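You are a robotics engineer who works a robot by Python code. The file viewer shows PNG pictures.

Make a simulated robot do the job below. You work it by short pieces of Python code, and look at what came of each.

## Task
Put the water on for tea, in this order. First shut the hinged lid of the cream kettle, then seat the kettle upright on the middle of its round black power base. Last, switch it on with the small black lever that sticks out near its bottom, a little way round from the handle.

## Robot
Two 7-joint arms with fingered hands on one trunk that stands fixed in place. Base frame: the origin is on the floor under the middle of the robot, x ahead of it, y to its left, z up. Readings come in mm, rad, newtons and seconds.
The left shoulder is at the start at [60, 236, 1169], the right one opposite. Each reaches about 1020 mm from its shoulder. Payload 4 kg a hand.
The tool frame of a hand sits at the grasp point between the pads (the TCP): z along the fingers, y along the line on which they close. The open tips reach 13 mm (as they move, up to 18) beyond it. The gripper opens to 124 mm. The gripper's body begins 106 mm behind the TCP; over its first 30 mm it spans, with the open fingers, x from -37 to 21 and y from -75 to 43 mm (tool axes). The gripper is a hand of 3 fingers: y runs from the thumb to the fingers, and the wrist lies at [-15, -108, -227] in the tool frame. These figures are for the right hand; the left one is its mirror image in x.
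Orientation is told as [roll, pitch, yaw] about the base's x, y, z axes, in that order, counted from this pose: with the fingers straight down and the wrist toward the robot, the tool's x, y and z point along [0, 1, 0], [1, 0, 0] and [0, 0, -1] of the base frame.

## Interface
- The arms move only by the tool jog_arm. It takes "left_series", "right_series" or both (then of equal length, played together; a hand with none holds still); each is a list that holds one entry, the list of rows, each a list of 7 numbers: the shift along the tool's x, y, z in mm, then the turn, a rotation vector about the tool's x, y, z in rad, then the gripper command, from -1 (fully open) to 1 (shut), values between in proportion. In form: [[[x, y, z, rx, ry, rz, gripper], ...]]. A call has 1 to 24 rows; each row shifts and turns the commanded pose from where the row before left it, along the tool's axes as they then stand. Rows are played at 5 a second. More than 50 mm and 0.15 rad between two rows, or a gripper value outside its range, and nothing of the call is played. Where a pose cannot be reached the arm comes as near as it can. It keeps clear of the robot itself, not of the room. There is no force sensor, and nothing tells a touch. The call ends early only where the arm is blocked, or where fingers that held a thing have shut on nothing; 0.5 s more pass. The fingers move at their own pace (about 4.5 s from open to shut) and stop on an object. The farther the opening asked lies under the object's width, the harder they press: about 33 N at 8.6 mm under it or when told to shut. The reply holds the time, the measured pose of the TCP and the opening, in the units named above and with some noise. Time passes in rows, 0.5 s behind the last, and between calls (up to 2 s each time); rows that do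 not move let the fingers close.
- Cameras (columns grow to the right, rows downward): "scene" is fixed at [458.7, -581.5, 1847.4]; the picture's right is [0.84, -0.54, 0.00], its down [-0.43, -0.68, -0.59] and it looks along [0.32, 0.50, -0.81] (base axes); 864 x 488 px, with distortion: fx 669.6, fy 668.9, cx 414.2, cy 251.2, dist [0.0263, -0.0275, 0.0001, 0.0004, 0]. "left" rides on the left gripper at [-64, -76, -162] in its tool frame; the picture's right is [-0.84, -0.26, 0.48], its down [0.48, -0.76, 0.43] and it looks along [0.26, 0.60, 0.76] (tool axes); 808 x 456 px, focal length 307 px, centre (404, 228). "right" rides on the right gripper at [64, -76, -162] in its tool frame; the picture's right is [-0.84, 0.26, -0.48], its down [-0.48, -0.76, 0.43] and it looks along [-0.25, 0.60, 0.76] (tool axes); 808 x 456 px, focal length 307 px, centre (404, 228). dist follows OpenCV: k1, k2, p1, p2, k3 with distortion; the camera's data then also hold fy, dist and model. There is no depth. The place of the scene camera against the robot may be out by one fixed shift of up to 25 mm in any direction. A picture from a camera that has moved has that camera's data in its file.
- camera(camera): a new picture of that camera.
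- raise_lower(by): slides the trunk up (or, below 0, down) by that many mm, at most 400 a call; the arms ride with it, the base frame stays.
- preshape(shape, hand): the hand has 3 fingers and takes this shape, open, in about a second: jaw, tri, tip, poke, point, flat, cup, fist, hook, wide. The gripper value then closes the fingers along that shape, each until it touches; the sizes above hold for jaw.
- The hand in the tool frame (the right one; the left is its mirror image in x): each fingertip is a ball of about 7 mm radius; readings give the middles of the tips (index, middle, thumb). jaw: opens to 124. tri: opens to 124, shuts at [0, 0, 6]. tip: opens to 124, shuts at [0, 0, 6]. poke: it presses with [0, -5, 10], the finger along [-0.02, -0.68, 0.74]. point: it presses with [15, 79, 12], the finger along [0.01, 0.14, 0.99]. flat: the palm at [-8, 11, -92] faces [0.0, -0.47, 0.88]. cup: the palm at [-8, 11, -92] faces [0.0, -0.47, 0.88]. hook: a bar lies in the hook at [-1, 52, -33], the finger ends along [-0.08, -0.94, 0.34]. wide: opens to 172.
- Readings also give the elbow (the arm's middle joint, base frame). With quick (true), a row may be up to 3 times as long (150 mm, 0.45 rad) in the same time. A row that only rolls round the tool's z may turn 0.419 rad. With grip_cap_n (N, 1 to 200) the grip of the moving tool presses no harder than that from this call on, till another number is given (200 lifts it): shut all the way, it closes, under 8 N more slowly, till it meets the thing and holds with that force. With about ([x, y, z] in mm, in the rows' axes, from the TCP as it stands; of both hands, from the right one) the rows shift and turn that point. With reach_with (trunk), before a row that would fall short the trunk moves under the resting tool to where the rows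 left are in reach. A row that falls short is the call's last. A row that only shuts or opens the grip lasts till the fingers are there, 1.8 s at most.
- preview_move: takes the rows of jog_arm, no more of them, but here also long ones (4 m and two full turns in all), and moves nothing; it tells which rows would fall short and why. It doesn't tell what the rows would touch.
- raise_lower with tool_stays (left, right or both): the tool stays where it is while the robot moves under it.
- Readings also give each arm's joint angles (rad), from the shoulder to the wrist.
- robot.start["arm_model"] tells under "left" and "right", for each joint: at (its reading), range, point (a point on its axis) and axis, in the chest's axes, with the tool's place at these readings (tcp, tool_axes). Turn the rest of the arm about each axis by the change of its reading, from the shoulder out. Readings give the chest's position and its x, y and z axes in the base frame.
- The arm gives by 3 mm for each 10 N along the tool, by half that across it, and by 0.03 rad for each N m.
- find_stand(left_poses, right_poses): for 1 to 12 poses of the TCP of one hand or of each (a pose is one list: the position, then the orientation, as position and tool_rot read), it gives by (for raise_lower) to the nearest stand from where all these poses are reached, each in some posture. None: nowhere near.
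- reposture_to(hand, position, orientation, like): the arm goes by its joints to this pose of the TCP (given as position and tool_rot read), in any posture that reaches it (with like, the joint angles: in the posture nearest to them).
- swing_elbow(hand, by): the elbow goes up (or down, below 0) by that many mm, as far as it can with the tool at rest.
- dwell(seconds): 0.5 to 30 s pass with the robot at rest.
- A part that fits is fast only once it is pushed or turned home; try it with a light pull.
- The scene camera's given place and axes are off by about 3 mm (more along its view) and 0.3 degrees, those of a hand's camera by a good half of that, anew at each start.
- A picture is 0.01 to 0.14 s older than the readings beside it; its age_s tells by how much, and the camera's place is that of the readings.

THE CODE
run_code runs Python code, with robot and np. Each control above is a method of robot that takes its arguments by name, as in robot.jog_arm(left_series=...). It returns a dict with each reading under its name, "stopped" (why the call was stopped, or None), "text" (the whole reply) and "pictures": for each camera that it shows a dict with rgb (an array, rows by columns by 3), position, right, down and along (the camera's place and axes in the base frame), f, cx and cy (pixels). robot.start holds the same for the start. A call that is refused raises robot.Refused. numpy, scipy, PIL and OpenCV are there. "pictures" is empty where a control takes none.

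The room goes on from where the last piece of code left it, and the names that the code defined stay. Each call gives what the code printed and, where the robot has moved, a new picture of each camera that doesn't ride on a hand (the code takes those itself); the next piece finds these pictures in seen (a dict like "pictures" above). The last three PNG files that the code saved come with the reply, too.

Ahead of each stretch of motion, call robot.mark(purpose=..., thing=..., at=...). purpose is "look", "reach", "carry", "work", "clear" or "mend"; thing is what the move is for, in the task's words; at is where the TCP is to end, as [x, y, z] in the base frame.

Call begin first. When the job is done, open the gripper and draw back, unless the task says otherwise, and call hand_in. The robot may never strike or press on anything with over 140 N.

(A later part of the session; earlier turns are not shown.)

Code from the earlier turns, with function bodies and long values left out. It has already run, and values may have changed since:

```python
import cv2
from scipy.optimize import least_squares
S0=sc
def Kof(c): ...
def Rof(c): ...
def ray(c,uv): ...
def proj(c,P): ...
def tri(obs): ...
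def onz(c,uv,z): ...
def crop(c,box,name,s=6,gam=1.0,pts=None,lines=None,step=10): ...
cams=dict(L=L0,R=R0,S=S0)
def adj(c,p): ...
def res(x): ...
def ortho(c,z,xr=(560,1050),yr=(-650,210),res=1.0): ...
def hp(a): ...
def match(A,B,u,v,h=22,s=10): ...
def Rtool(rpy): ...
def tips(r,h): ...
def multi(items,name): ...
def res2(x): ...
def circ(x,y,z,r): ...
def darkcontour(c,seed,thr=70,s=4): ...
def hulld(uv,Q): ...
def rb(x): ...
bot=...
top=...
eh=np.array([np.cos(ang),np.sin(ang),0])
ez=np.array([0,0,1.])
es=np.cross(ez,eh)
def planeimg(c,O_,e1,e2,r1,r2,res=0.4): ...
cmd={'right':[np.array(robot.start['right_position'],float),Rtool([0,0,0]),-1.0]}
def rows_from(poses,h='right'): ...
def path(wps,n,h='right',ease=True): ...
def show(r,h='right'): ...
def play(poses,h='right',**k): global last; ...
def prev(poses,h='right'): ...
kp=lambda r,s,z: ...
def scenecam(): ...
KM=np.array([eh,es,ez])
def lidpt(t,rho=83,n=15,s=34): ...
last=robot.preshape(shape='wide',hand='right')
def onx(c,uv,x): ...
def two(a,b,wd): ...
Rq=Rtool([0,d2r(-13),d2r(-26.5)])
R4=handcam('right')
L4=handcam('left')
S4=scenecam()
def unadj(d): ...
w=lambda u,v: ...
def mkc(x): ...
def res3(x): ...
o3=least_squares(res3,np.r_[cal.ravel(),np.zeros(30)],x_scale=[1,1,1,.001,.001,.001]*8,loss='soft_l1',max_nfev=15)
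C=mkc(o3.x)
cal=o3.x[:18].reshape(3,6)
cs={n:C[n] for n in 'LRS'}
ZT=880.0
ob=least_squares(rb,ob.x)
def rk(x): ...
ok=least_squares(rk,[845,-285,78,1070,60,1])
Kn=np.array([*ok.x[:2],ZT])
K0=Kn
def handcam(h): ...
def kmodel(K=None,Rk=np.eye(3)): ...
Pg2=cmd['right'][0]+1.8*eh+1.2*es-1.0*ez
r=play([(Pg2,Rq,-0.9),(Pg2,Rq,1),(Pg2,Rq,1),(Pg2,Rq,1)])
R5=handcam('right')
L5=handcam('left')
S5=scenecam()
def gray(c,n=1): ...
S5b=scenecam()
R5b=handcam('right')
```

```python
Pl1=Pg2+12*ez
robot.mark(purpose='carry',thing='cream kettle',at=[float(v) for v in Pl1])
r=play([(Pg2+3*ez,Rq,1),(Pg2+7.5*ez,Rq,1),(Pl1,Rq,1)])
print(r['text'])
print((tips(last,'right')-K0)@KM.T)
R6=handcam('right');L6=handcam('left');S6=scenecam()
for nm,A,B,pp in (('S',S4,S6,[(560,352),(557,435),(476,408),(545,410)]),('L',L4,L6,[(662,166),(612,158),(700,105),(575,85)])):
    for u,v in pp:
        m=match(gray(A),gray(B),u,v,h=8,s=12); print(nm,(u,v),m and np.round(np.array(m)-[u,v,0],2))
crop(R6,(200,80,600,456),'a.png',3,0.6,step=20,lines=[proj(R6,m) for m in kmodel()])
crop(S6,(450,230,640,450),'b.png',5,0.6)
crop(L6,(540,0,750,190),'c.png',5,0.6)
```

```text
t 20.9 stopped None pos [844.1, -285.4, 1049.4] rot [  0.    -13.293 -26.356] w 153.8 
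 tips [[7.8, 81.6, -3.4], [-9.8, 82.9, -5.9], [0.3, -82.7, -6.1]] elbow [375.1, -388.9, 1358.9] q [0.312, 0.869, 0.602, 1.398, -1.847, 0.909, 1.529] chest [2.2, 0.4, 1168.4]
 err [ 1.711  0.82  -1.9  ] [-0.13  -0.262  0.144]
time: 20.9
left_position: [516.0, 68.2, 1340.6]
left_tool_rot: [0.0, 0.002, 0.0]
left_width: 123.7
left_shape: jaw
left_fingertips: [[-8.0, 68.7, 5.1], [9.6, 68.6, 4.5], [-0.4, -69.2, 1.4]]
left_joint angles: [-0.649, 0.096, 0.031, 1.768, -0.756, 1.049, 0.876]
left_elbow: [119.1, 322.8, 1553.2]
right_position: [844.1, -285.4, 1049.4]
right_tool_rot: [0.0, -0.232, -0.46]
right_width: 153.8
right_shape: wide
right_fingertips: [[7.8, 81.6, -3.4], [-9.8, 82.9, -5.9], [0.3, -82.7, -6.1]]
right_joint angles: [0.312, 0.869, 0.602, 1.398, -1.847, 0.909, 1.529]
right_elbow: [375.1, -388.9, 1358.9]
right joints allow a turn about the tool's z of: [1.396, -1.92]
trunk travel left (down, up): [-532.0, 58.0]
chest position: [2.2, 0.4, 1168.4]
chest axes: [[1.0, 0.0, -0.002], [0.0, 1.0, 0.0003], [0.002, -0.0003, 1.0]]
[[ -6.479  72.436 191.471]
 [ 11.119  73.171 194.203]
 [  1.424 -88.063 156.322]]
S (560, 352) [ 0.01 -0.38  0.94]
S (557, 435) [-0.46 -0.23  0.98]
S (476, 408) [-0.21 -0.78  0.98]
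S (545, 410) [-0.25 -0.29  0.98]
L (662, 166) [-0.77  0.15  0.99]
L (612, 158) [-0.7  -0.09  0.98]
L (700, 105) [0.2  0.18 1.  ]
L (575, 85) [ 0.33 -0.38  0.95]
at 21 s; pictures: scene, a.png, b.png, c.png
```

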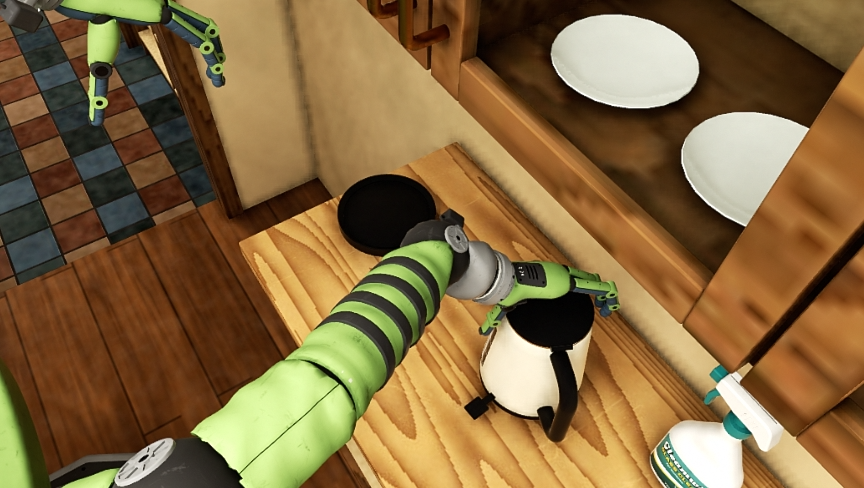

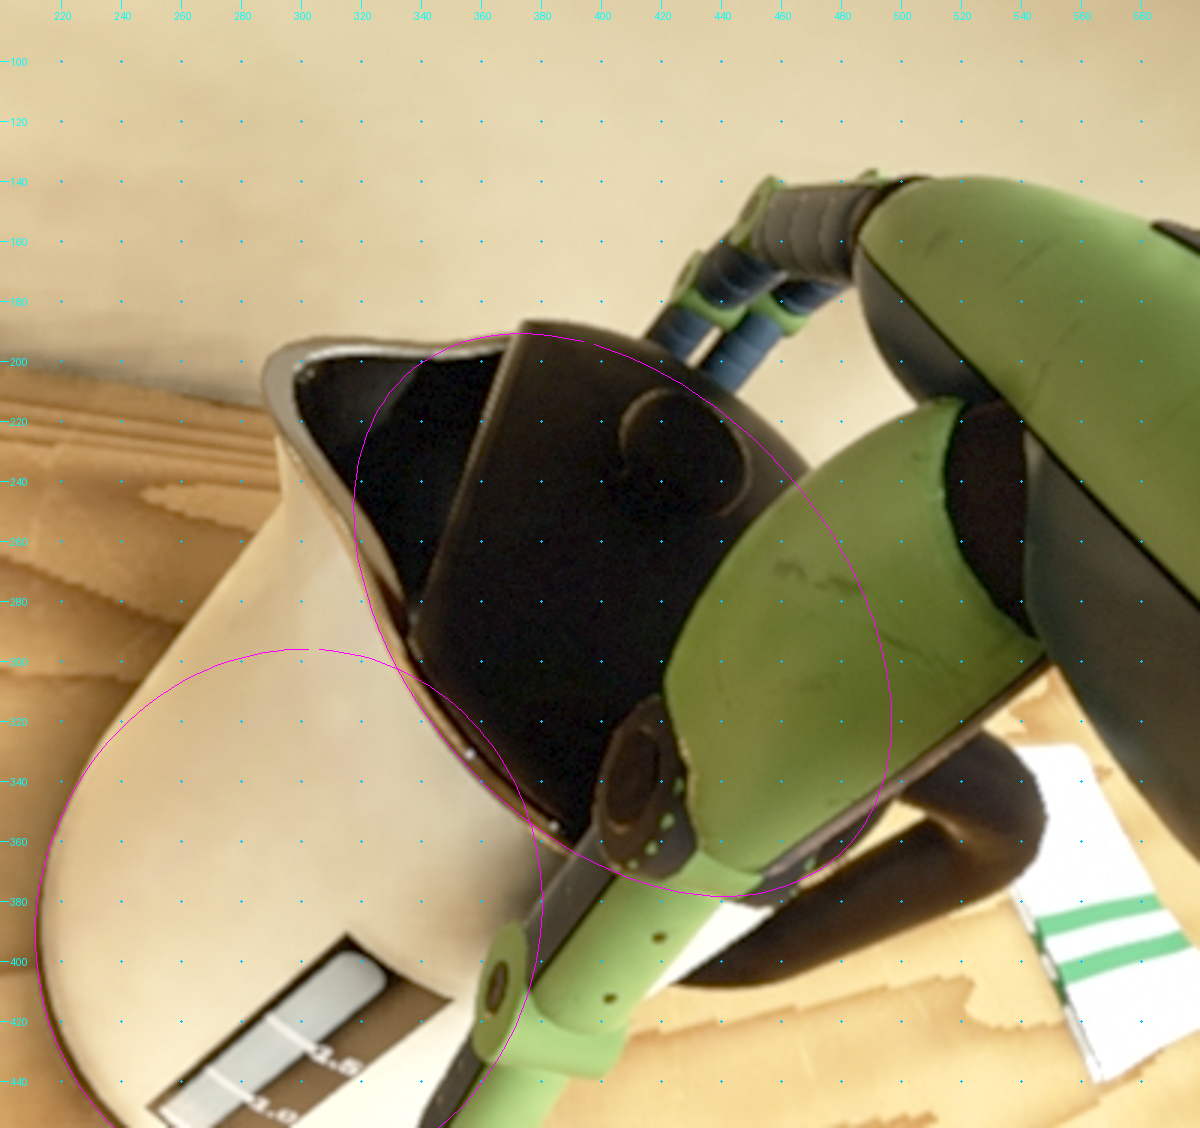

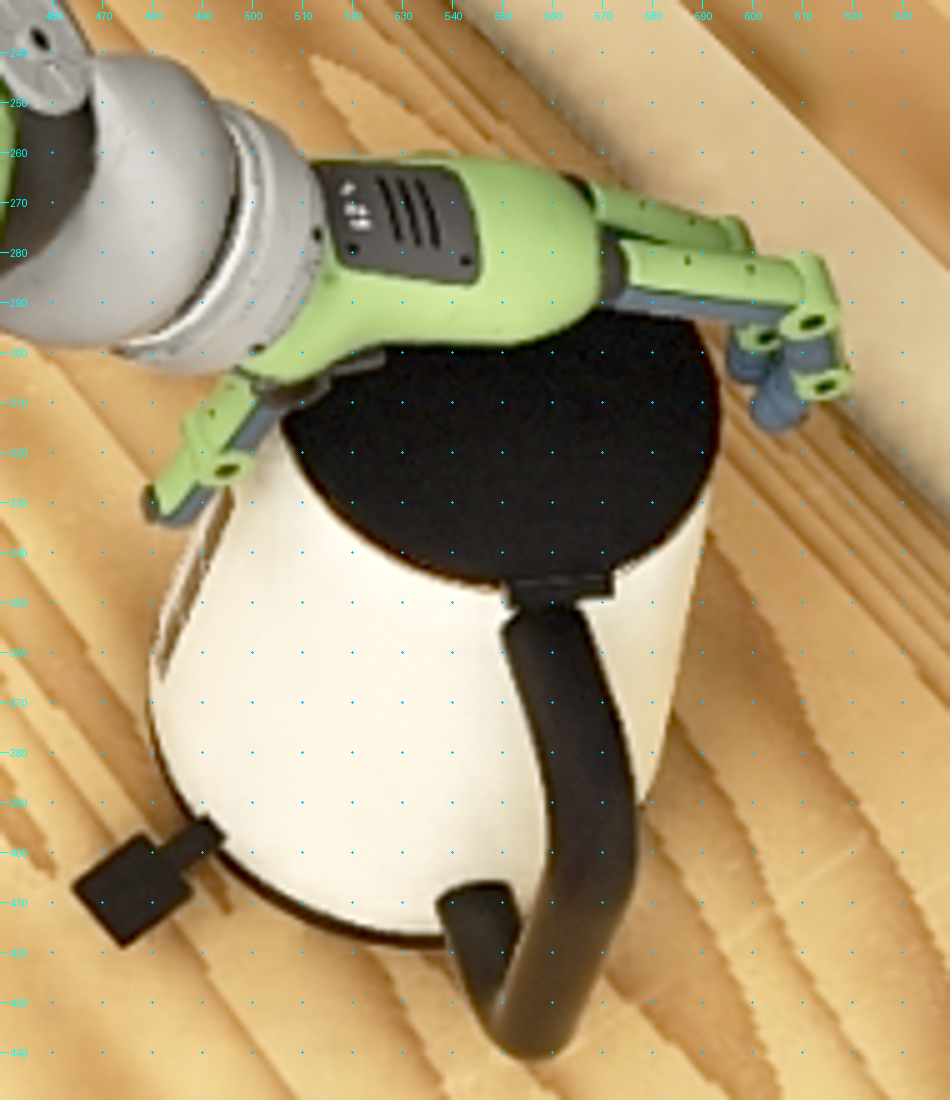

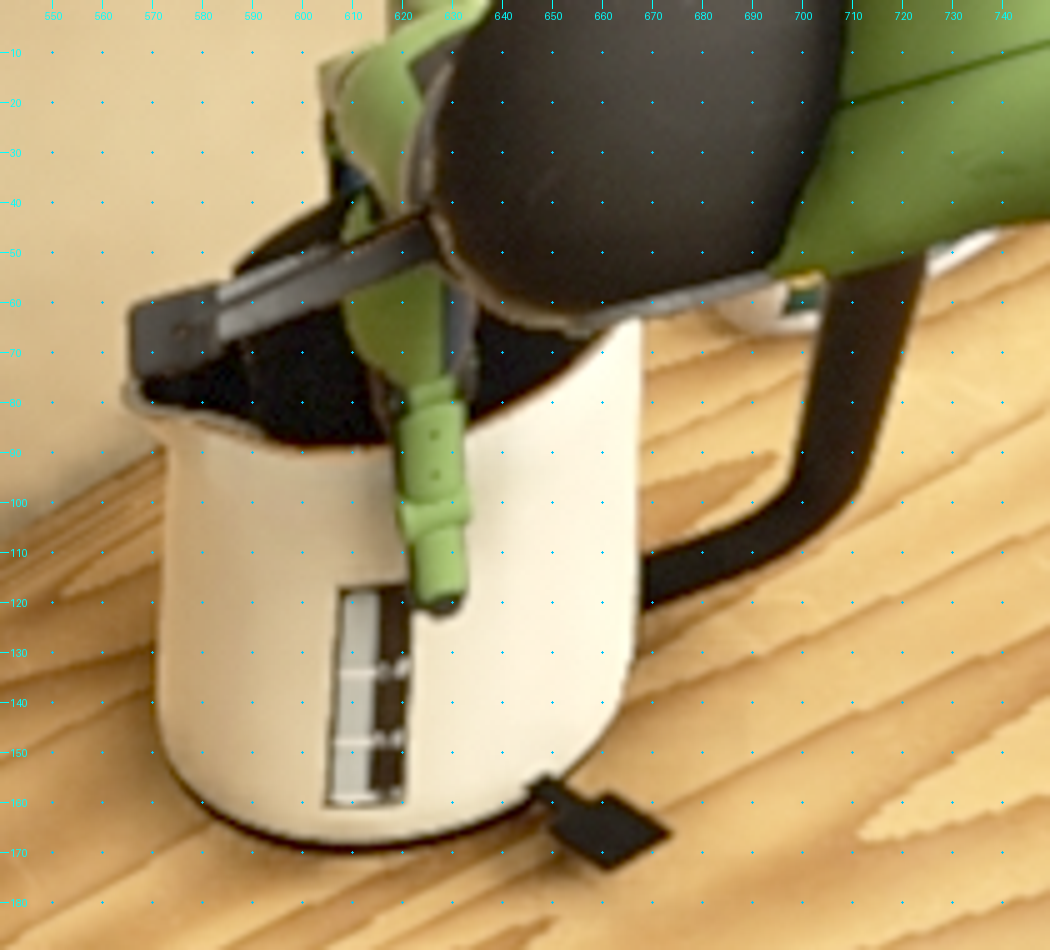

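```python
R7=handcam('right');L7=handcam('left');S7=scenecam()
print(robot.camera(camera='right').keys())
for nm,A,B,pp in (('S',S4,S7,[(560,352),(557,435),(476,408),(545,410)]),('L',L4,L7,[(662,166),(612,158),(700,105),(575,85)])):
    for u,v in pp:
        m=match(gray(A),gray(B),u,v,h=8,s=12); print(nm,(u,v),m and np.round(np.array(m)-[u,v,0],2))
multi([((c,(580,270,625,325),11,0.6),{}) for c in (S5,S6,S7)],'a.png')
multi([((c,(465,295,520,345),10,0.6),{}) for c in (S5,S6,S7)],'b.png')
multi([((c,(330,110,520,456),3,0.5),dict(step=20)) for c in (R5,R6,R7)],'c.png')
prev([(cmd['right'][0],Rq,1)])
```

```text
dict_keys(['stopped', 'text', 'taken', 'pictures'])
S (560, 352) [ 0.02 -0.37  0.94]
S (557, 435) [-0.46 -0.23  0.98]
S (476, 408) [-0.21 -0.78  0.98]
S (545, 410) [-0.26 -0.29  0.98]
L (662, 166) [-0.8   0.14  0.99]
L (612, 158) [-0.7  -0.11  0.98]
L (700, 105) [0.15 0.13 1.  ]
L (575, 85) [ 0.32 -0.36  0.95]
every row is in reach
right fingertips at the last pose, as now bent (base frame): [[913.0, -312.0, 1065.0], [905.0, -327.0, 1065.0], [782.0, -256.0, 1033.0]]
at 22 s; pictures: scene, a.png, b.png, c.png
```

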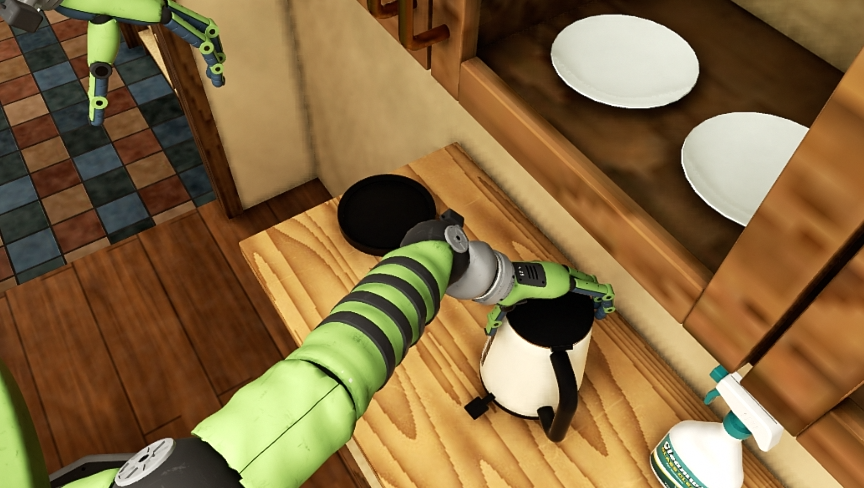

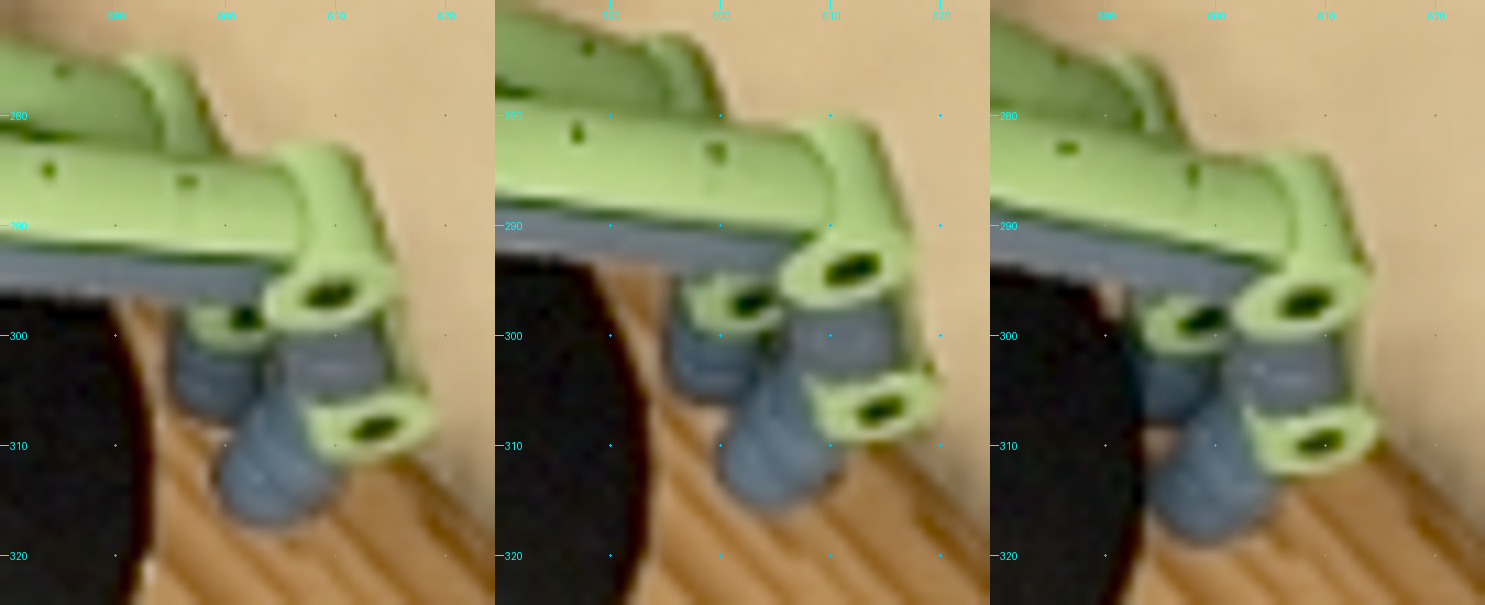

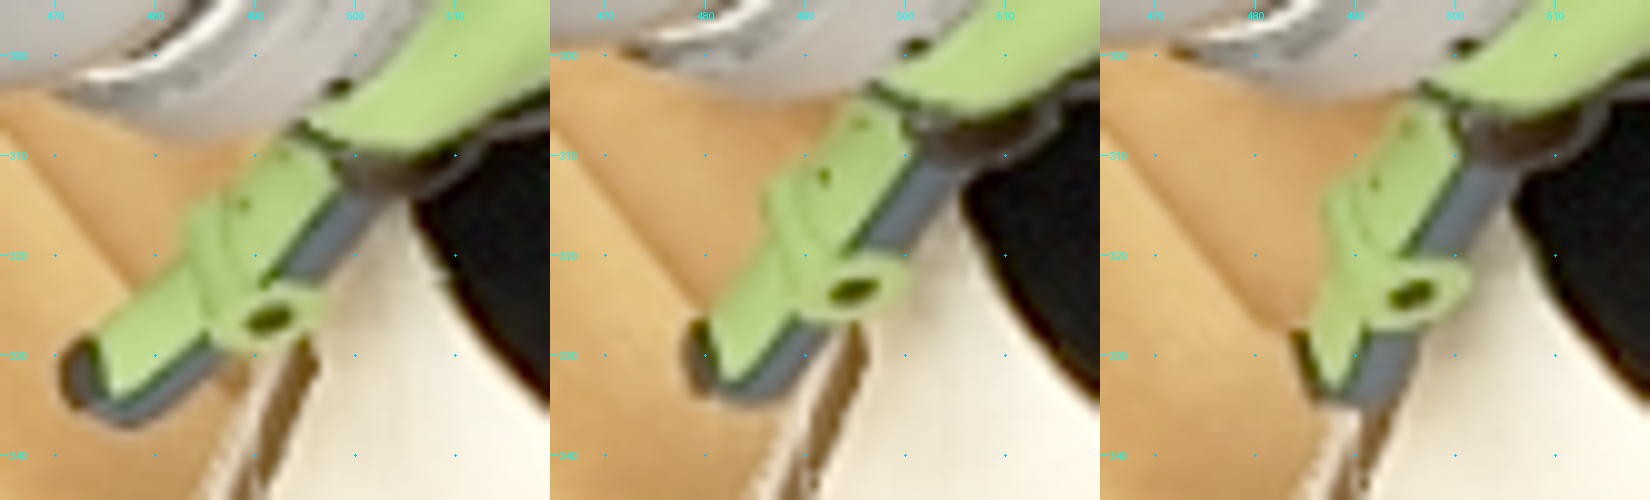

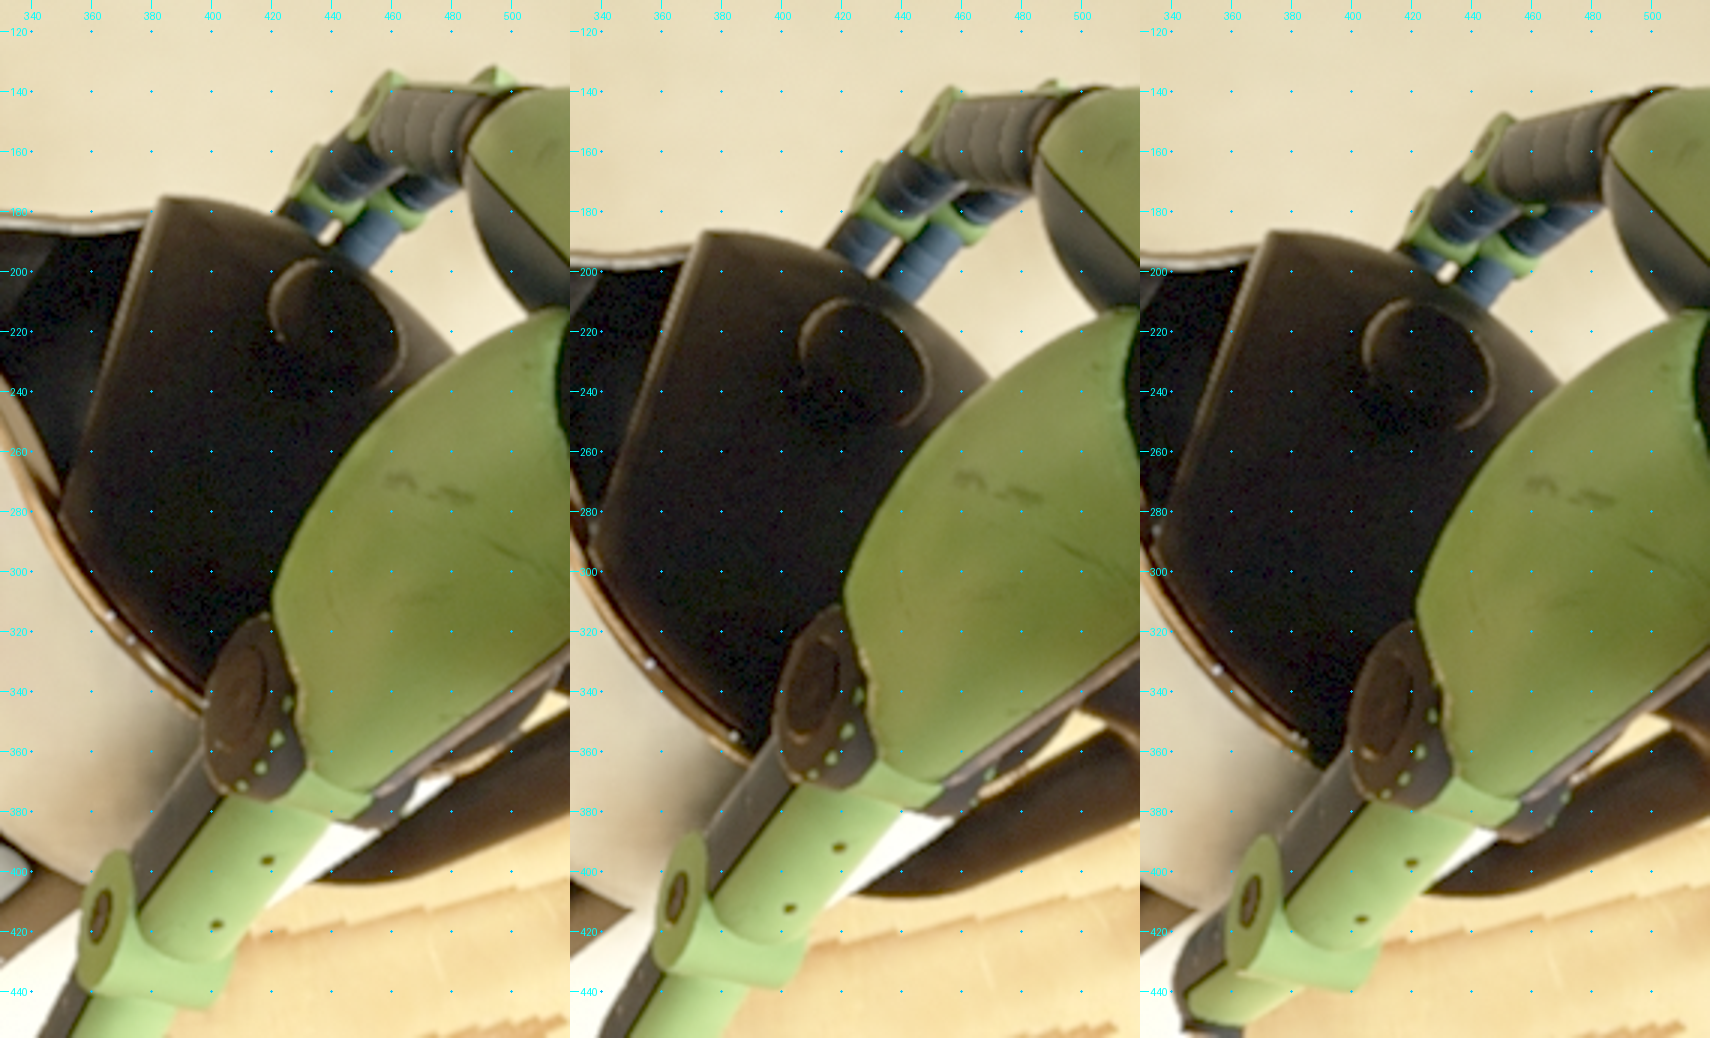

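```python
Pl2=Pl1+11*ez
robot.mark(purpose='carry',thing='cream kettle',at=[float(v) for v in Pl2])
r=play([(Pl1+2.5*ez,Rq,1),(Pl1+6.5*ez,Rq,1),(Pl2,Rq,1)])
print((tips(last,'right')-K0)@KM.T)
R8=handcam('right');L8=handcam('left');S8=scenecam()
for nm,A,B,pp in (('S',S7,S8,[(560,352),(557,435),(476,408),(545,410)]),('L',L7,L8,[(662,166),(612,158),(700,105),(575,85)]),('R',R7,R8,[(374,188),(315,392),(292,202),(290,418),(338,290)])):
    for u,v in pp:
        m=match(gray(A),gray(B),u,v,h=8,s=14); print(nm,(u,v),m and np.round(np.array(m)-[u,v,0],2))
crop(R8,(200,80,600,456),'a.png',3,0.6,step=20,lines=[proj(R8,m) for m in kmodel()])
crop(S8,(450,230,640,450),'b.png',5,0.6)
crop(L8,(540,0,750,190),'c.png',5,0.6)
```

```text
t 23.6 stopped None pos [844.2, -288.0, 1057.8] rot [  0.229 -13.006 -26.643] w 119.9 
 tips [[8.5, 69.0, 3.2], [-8.5, 69.2, 4.6], [-1.6, -63.2, 4.2]] elbow [371.8, -386.9, 1363.3] q [0.311, 0.857, 0.607, 1.396, -1.826, 0.911, 1.511] chest [2.6, -1.0, 1167.9]
 err [ 1.811 -1.78  -4.5  ] [ 0.197 -0.105 -0.091]
[[ -4.543  63.037 190.244]
 [ 12.452  63.52  188.859]
 [  5.233 -65.562 159.478]]
S (560, 352) [1.13 0.5  0.93]
S (557, 435) [0.77 0.35 0.98]
S (476, 408) [0.26 0.61 0.95]
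S (545, 410) [0.53 0.18 0.98]
L (662, 166) [ 0.93 -0.24  0.99]
L (612, 158) [ 0.65 -0.13  0.97]
L (700, 105) [-0.13 -0.1   1.  ]
L (575, 85) [ 0.33 -0.6   0.97]
R (374, 188) [ 2.77 -0.9   0.93]
R (315, 392) [-2.02  3.33  0.99]
R (292, 202) [-2.7   8.36  0.95]
R (290, 418) [-1.66  3.16  0.99]
R (338, 290) [10.07  2.86  0.91]
at 24 s; pictures: scene, a.png, b.png, c.png
```

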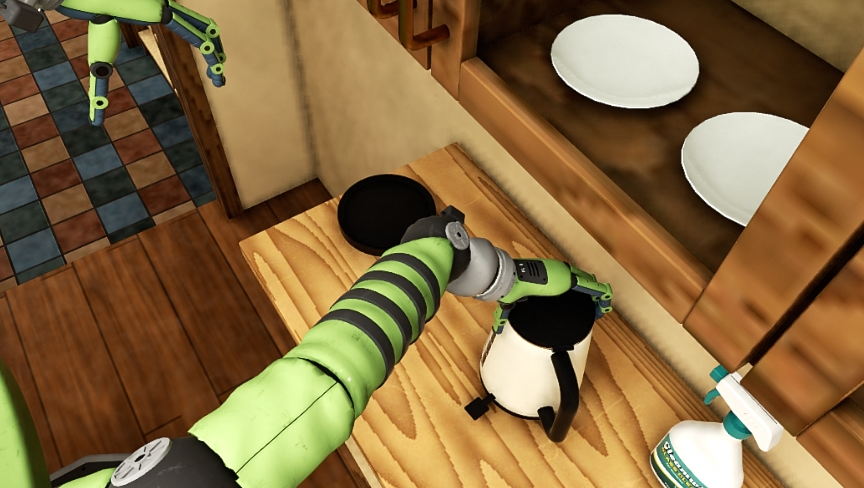

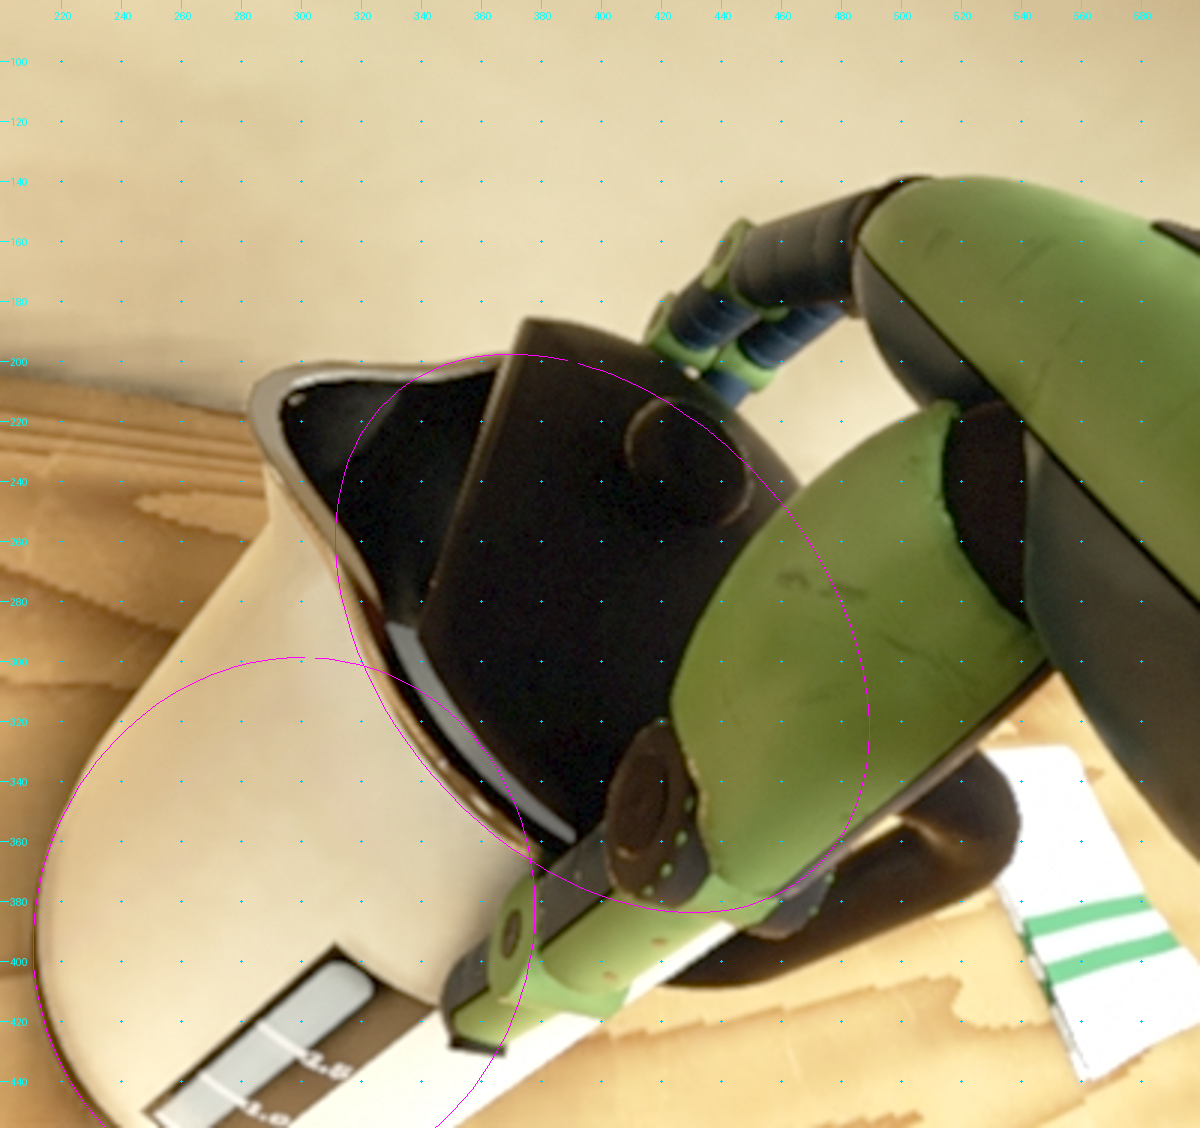

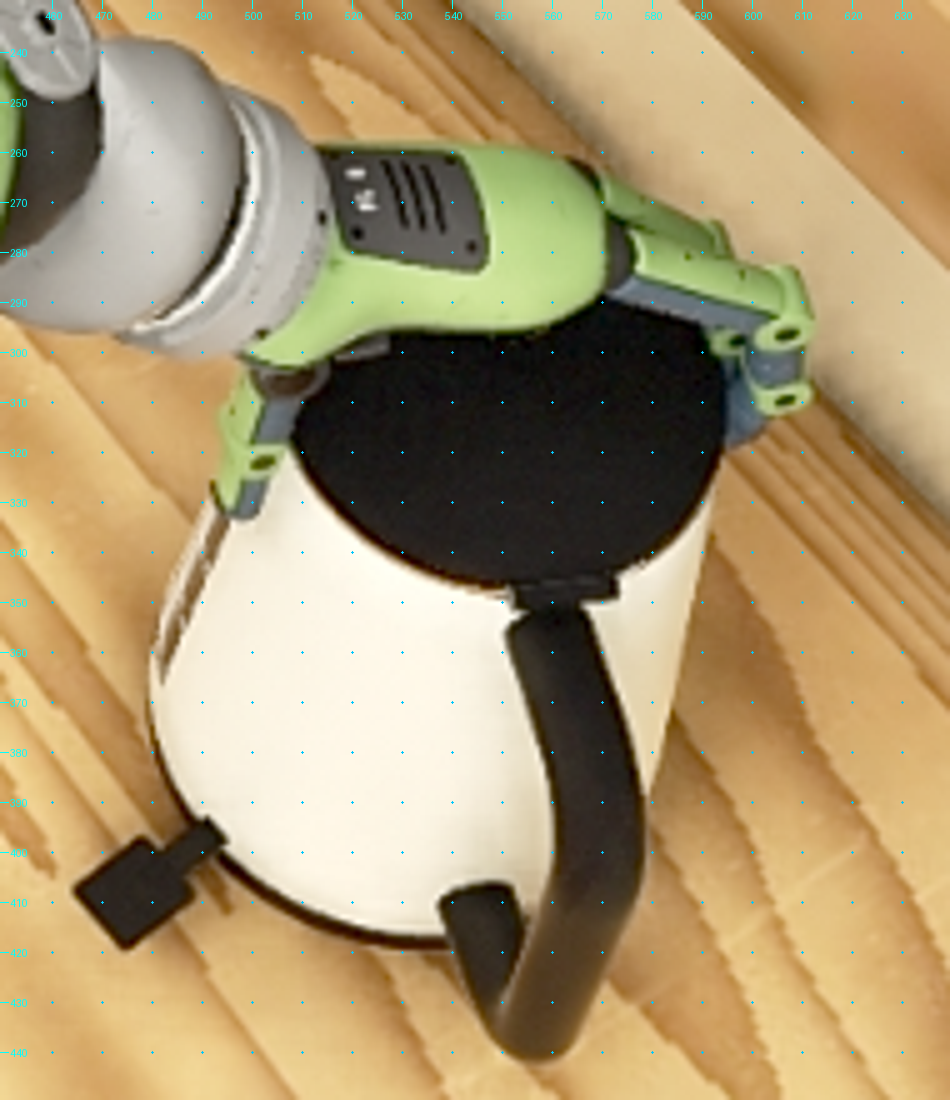

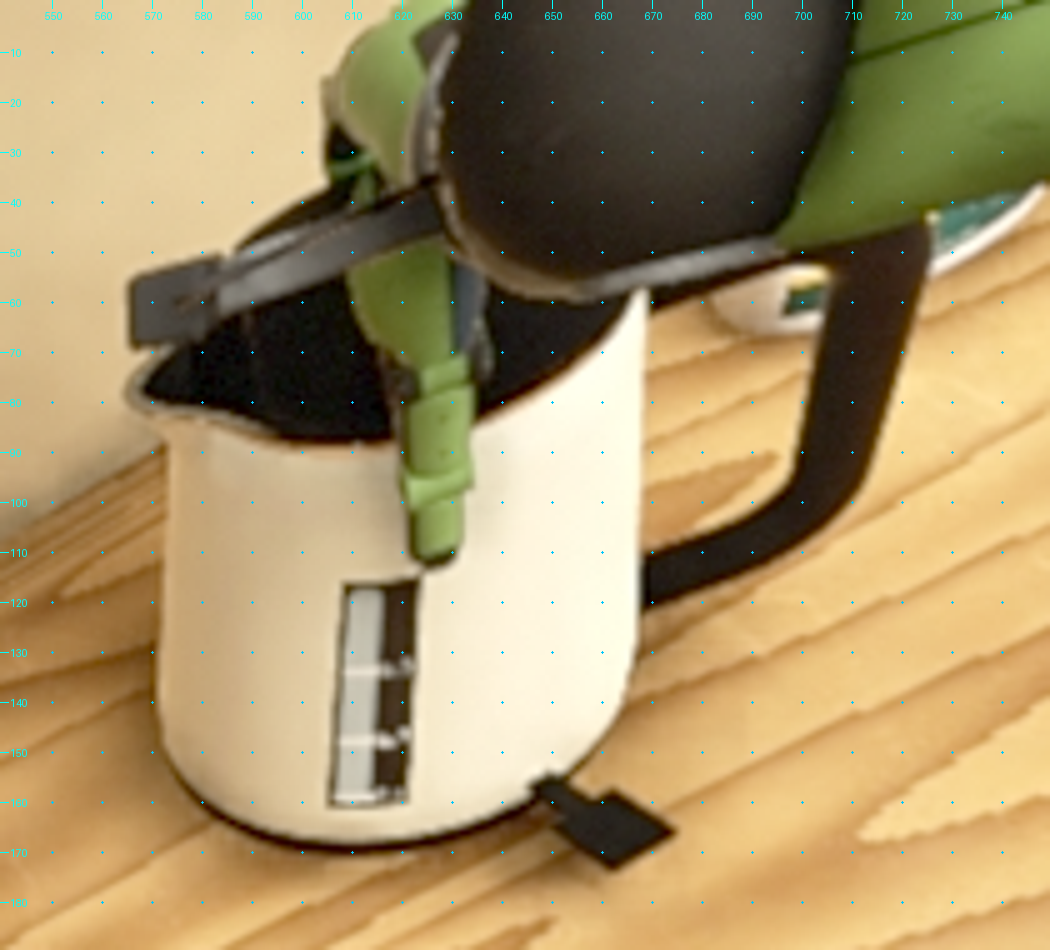

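```python
R9=handcam('right');L9=handcam('left');S9=scenecam()
for nm,A,B,pp in (('S',S8,S9,[(560,352),(557,435),(476,408),(545,410),(502,322),(607,309),(530,272)]),('L',L8,L9,[(662,166),(612,158),(700,105),(575,85)]),('R',R8,R9,[(376,187),(311,395),(288,210),(288,421),(340,290),(370,391)])):
    for u,v in pp:
        m=match(gray(A),gray(B),u,v,h=8,s=14); print(nm,(u,v),m and np.round(np.array(m)-[u,v,0],2))
multi([((c,(240,130,500,456),3,0.5),dict(step=20)) for c in (R8,R9)],'a.png')
multi([((c,(480,255,625,365),6,0.5),dict(step=20)) for c in (S8,S9)],'b.png')
prev([(cmd['right'][0],Rq,1)])
```

```text
S (560, 352) [0.01 0.   1.  ]
S (557, 435) [-0.01  0.02  1.  ]
S (476, 408) [-0.07  0.02  1.  ]
S (545, 410) [-0.02 -0.02  1.  ]
S (502, 322) [ 0.04 -0.01  1.  ]
S (607, 309) [ 0.   -0.01  1.  ]
S (530, 272) [-0.02 -0.02  1.  ]
L (662, 166) [0.03 0.04 1.  ]
L (612, 158) [-0.02 -0.03  1.  ]
L (700, 105) [0.   0.02 1.  ]
L (575, 85) [ 0.03 -0.02  1.  ]
R (376, 187) [-0. -0.  1.]
R (311, 395) [ 0.   -0.02  1.  ]
R (288, 210) [-0.01  0.03  1.  ]
R (288, 421) [-0. -0.  1.]
R (340, 290) [0.05 0.01 1.  ]
R (370, 391) [-0.05  0.02  1.  ]
every row is in reach
right fingertips at the last pose, as now bent (base frame): [[909.0, -310.0, 1074.0], [901.0, -325.0, 1073.0], [789.0, -261.0, 1043.0]]
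at 24 s; pictures: scene, a.png, b.png
```

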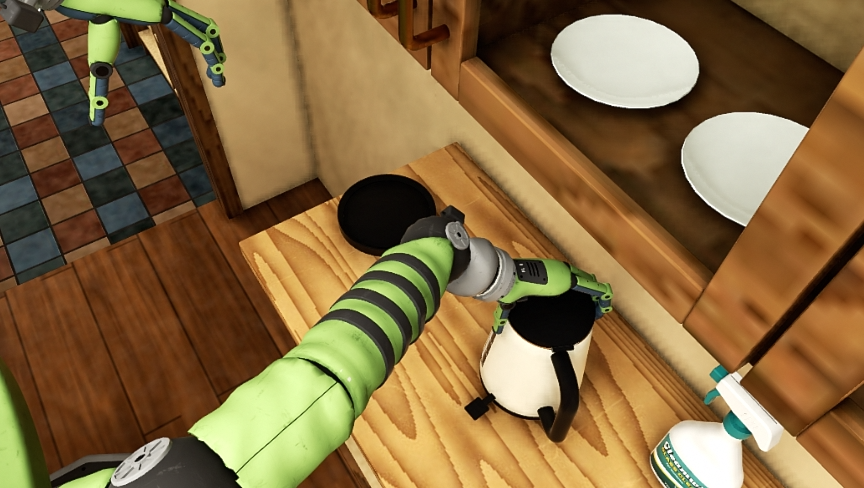

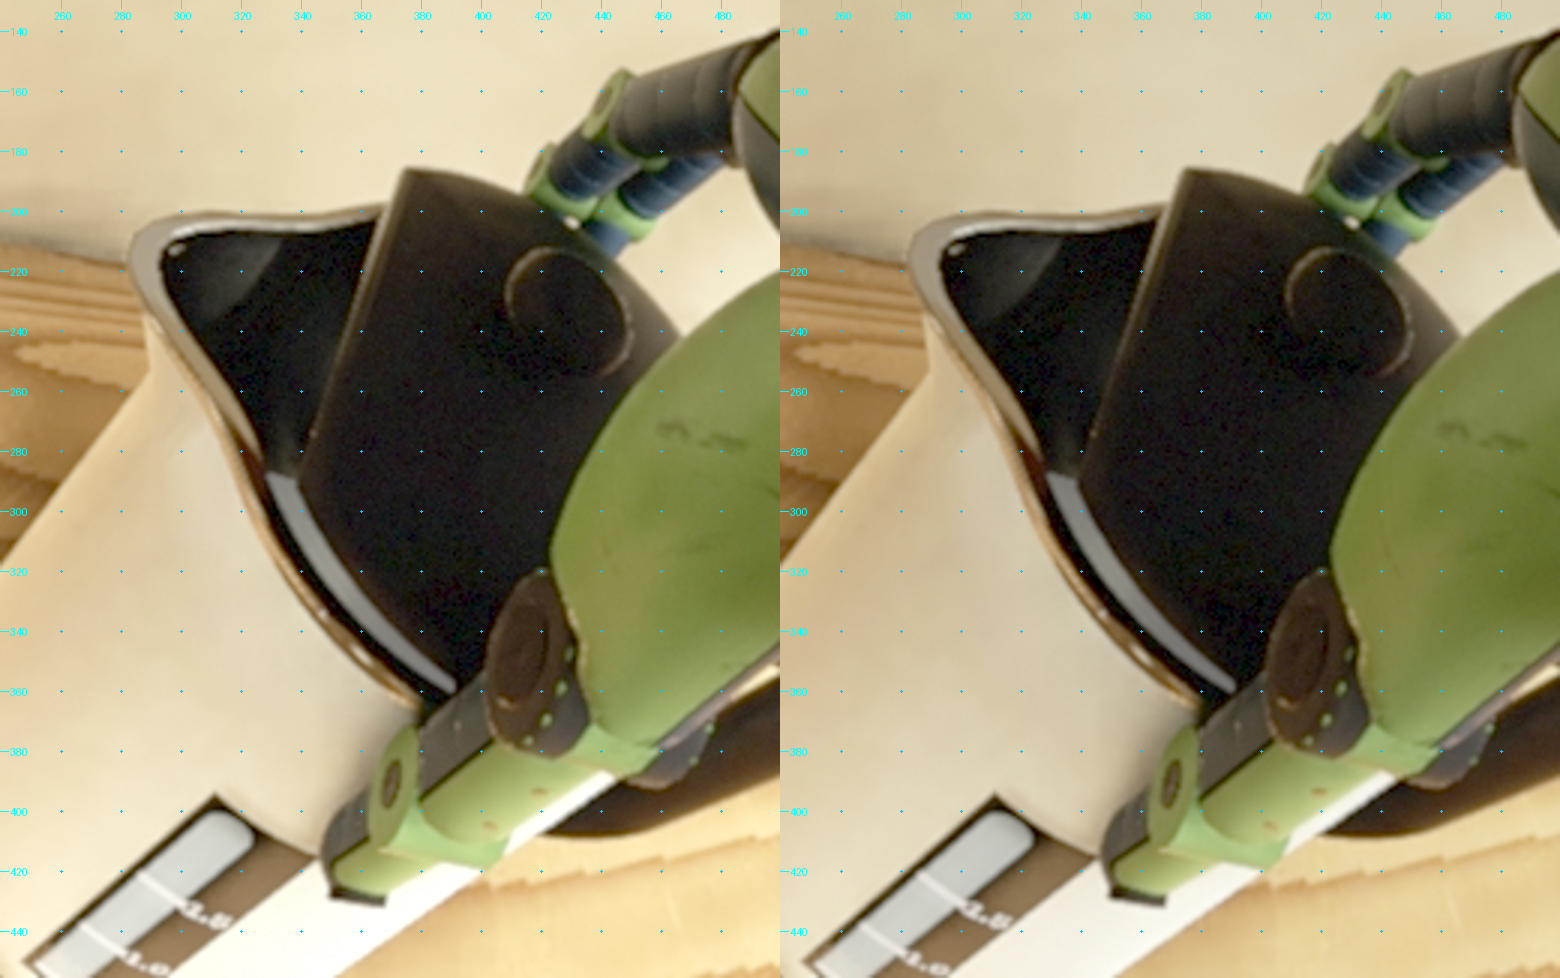

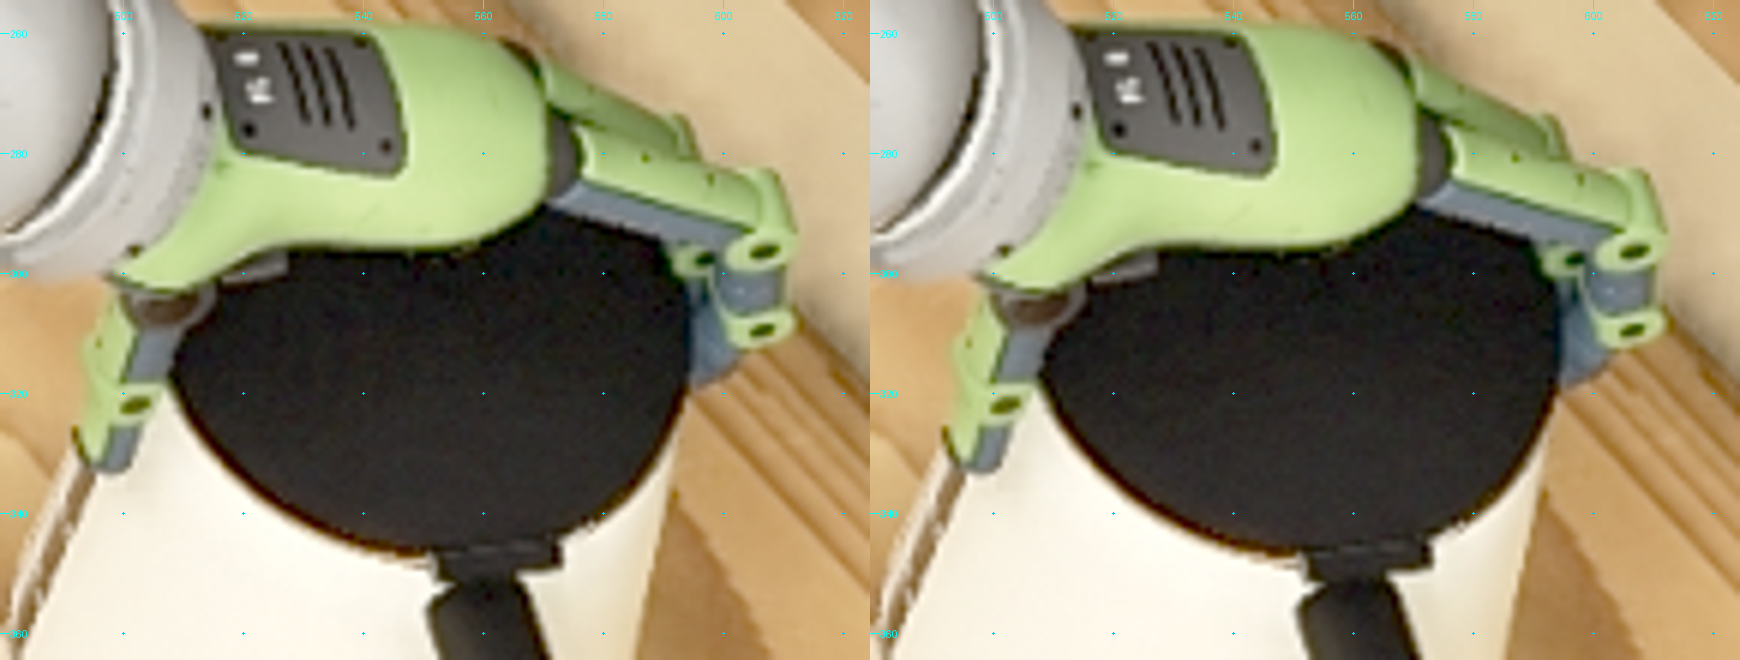

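```python
Pt=np.array(last['right_position']);Rt=Rtool(last['right_tool_rot'])
def two(a,b,wd,CR=R9,CS=S9):
    f=lambda x:np.r_[proj(CR,Pt+Rt@(x+[wd,0,0]))[0]-a,proj(CS,Pt+Rt@(x-[wd,0,0]))[0]-b]
    o=least_squares(f,[0,-50,-40]);return o.x,KM@(Pt+Rt@o.x-K0),np.round(o.fun,1)
print('TCP',KM@(Pt-K0))
print('IP',two((370,391),(502,322),8.5));print('MCP',two((413,345),(508.5,305),12))
print('iDIP',two((418,186),(596.5,297.7),7.5));print('mDIP',two((441,201),(607,309.3),7.5))
multi([((R9,(400,140,500,230),7,0.5),dict(pts=proj(R9,tips(last,'right')))),((R9,(335,310,485,440),6,0.5),dict(pts=proj(R9,tips(last,'right'))))],'a.png')
multi([((S9,(485,290,535,340),14,0.5),dict(pts=proj(S9,tips(last,'right')))),((S9,(570,270,620,325),14,0.5),dict(pts=proj(S9,tips(last,'right'))))],'b.png')
```

```text
TCP [  3.801  -4.926 177.8  ]
IP (array([  2.13 , -57.849, -21.331]), array([  1.604, -66.089, 185.573]), array([ 0.1, -0.4, -1.4,  0.6]))
MCP (array([  4.54 , -45.806, -62.687]), array([ -0.634, -63.658, 228.587]), array([ 0. , -0.7, -2.4,  1.5]))
iDIP (array([ 10.969,  72.176, -16.704]), array([ -6.936,  61.656, 210.362]), array([-0.1, -0.4, -0.4,  0.8]))
mDIP (array([-10.47 ,  77.997, -12.177]), array([ 14.501,  68.313, 207.177]), array([-0.3, -2.4, -2.1,  3.8]))
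at 24 s; pictures: a.png, b.png
```

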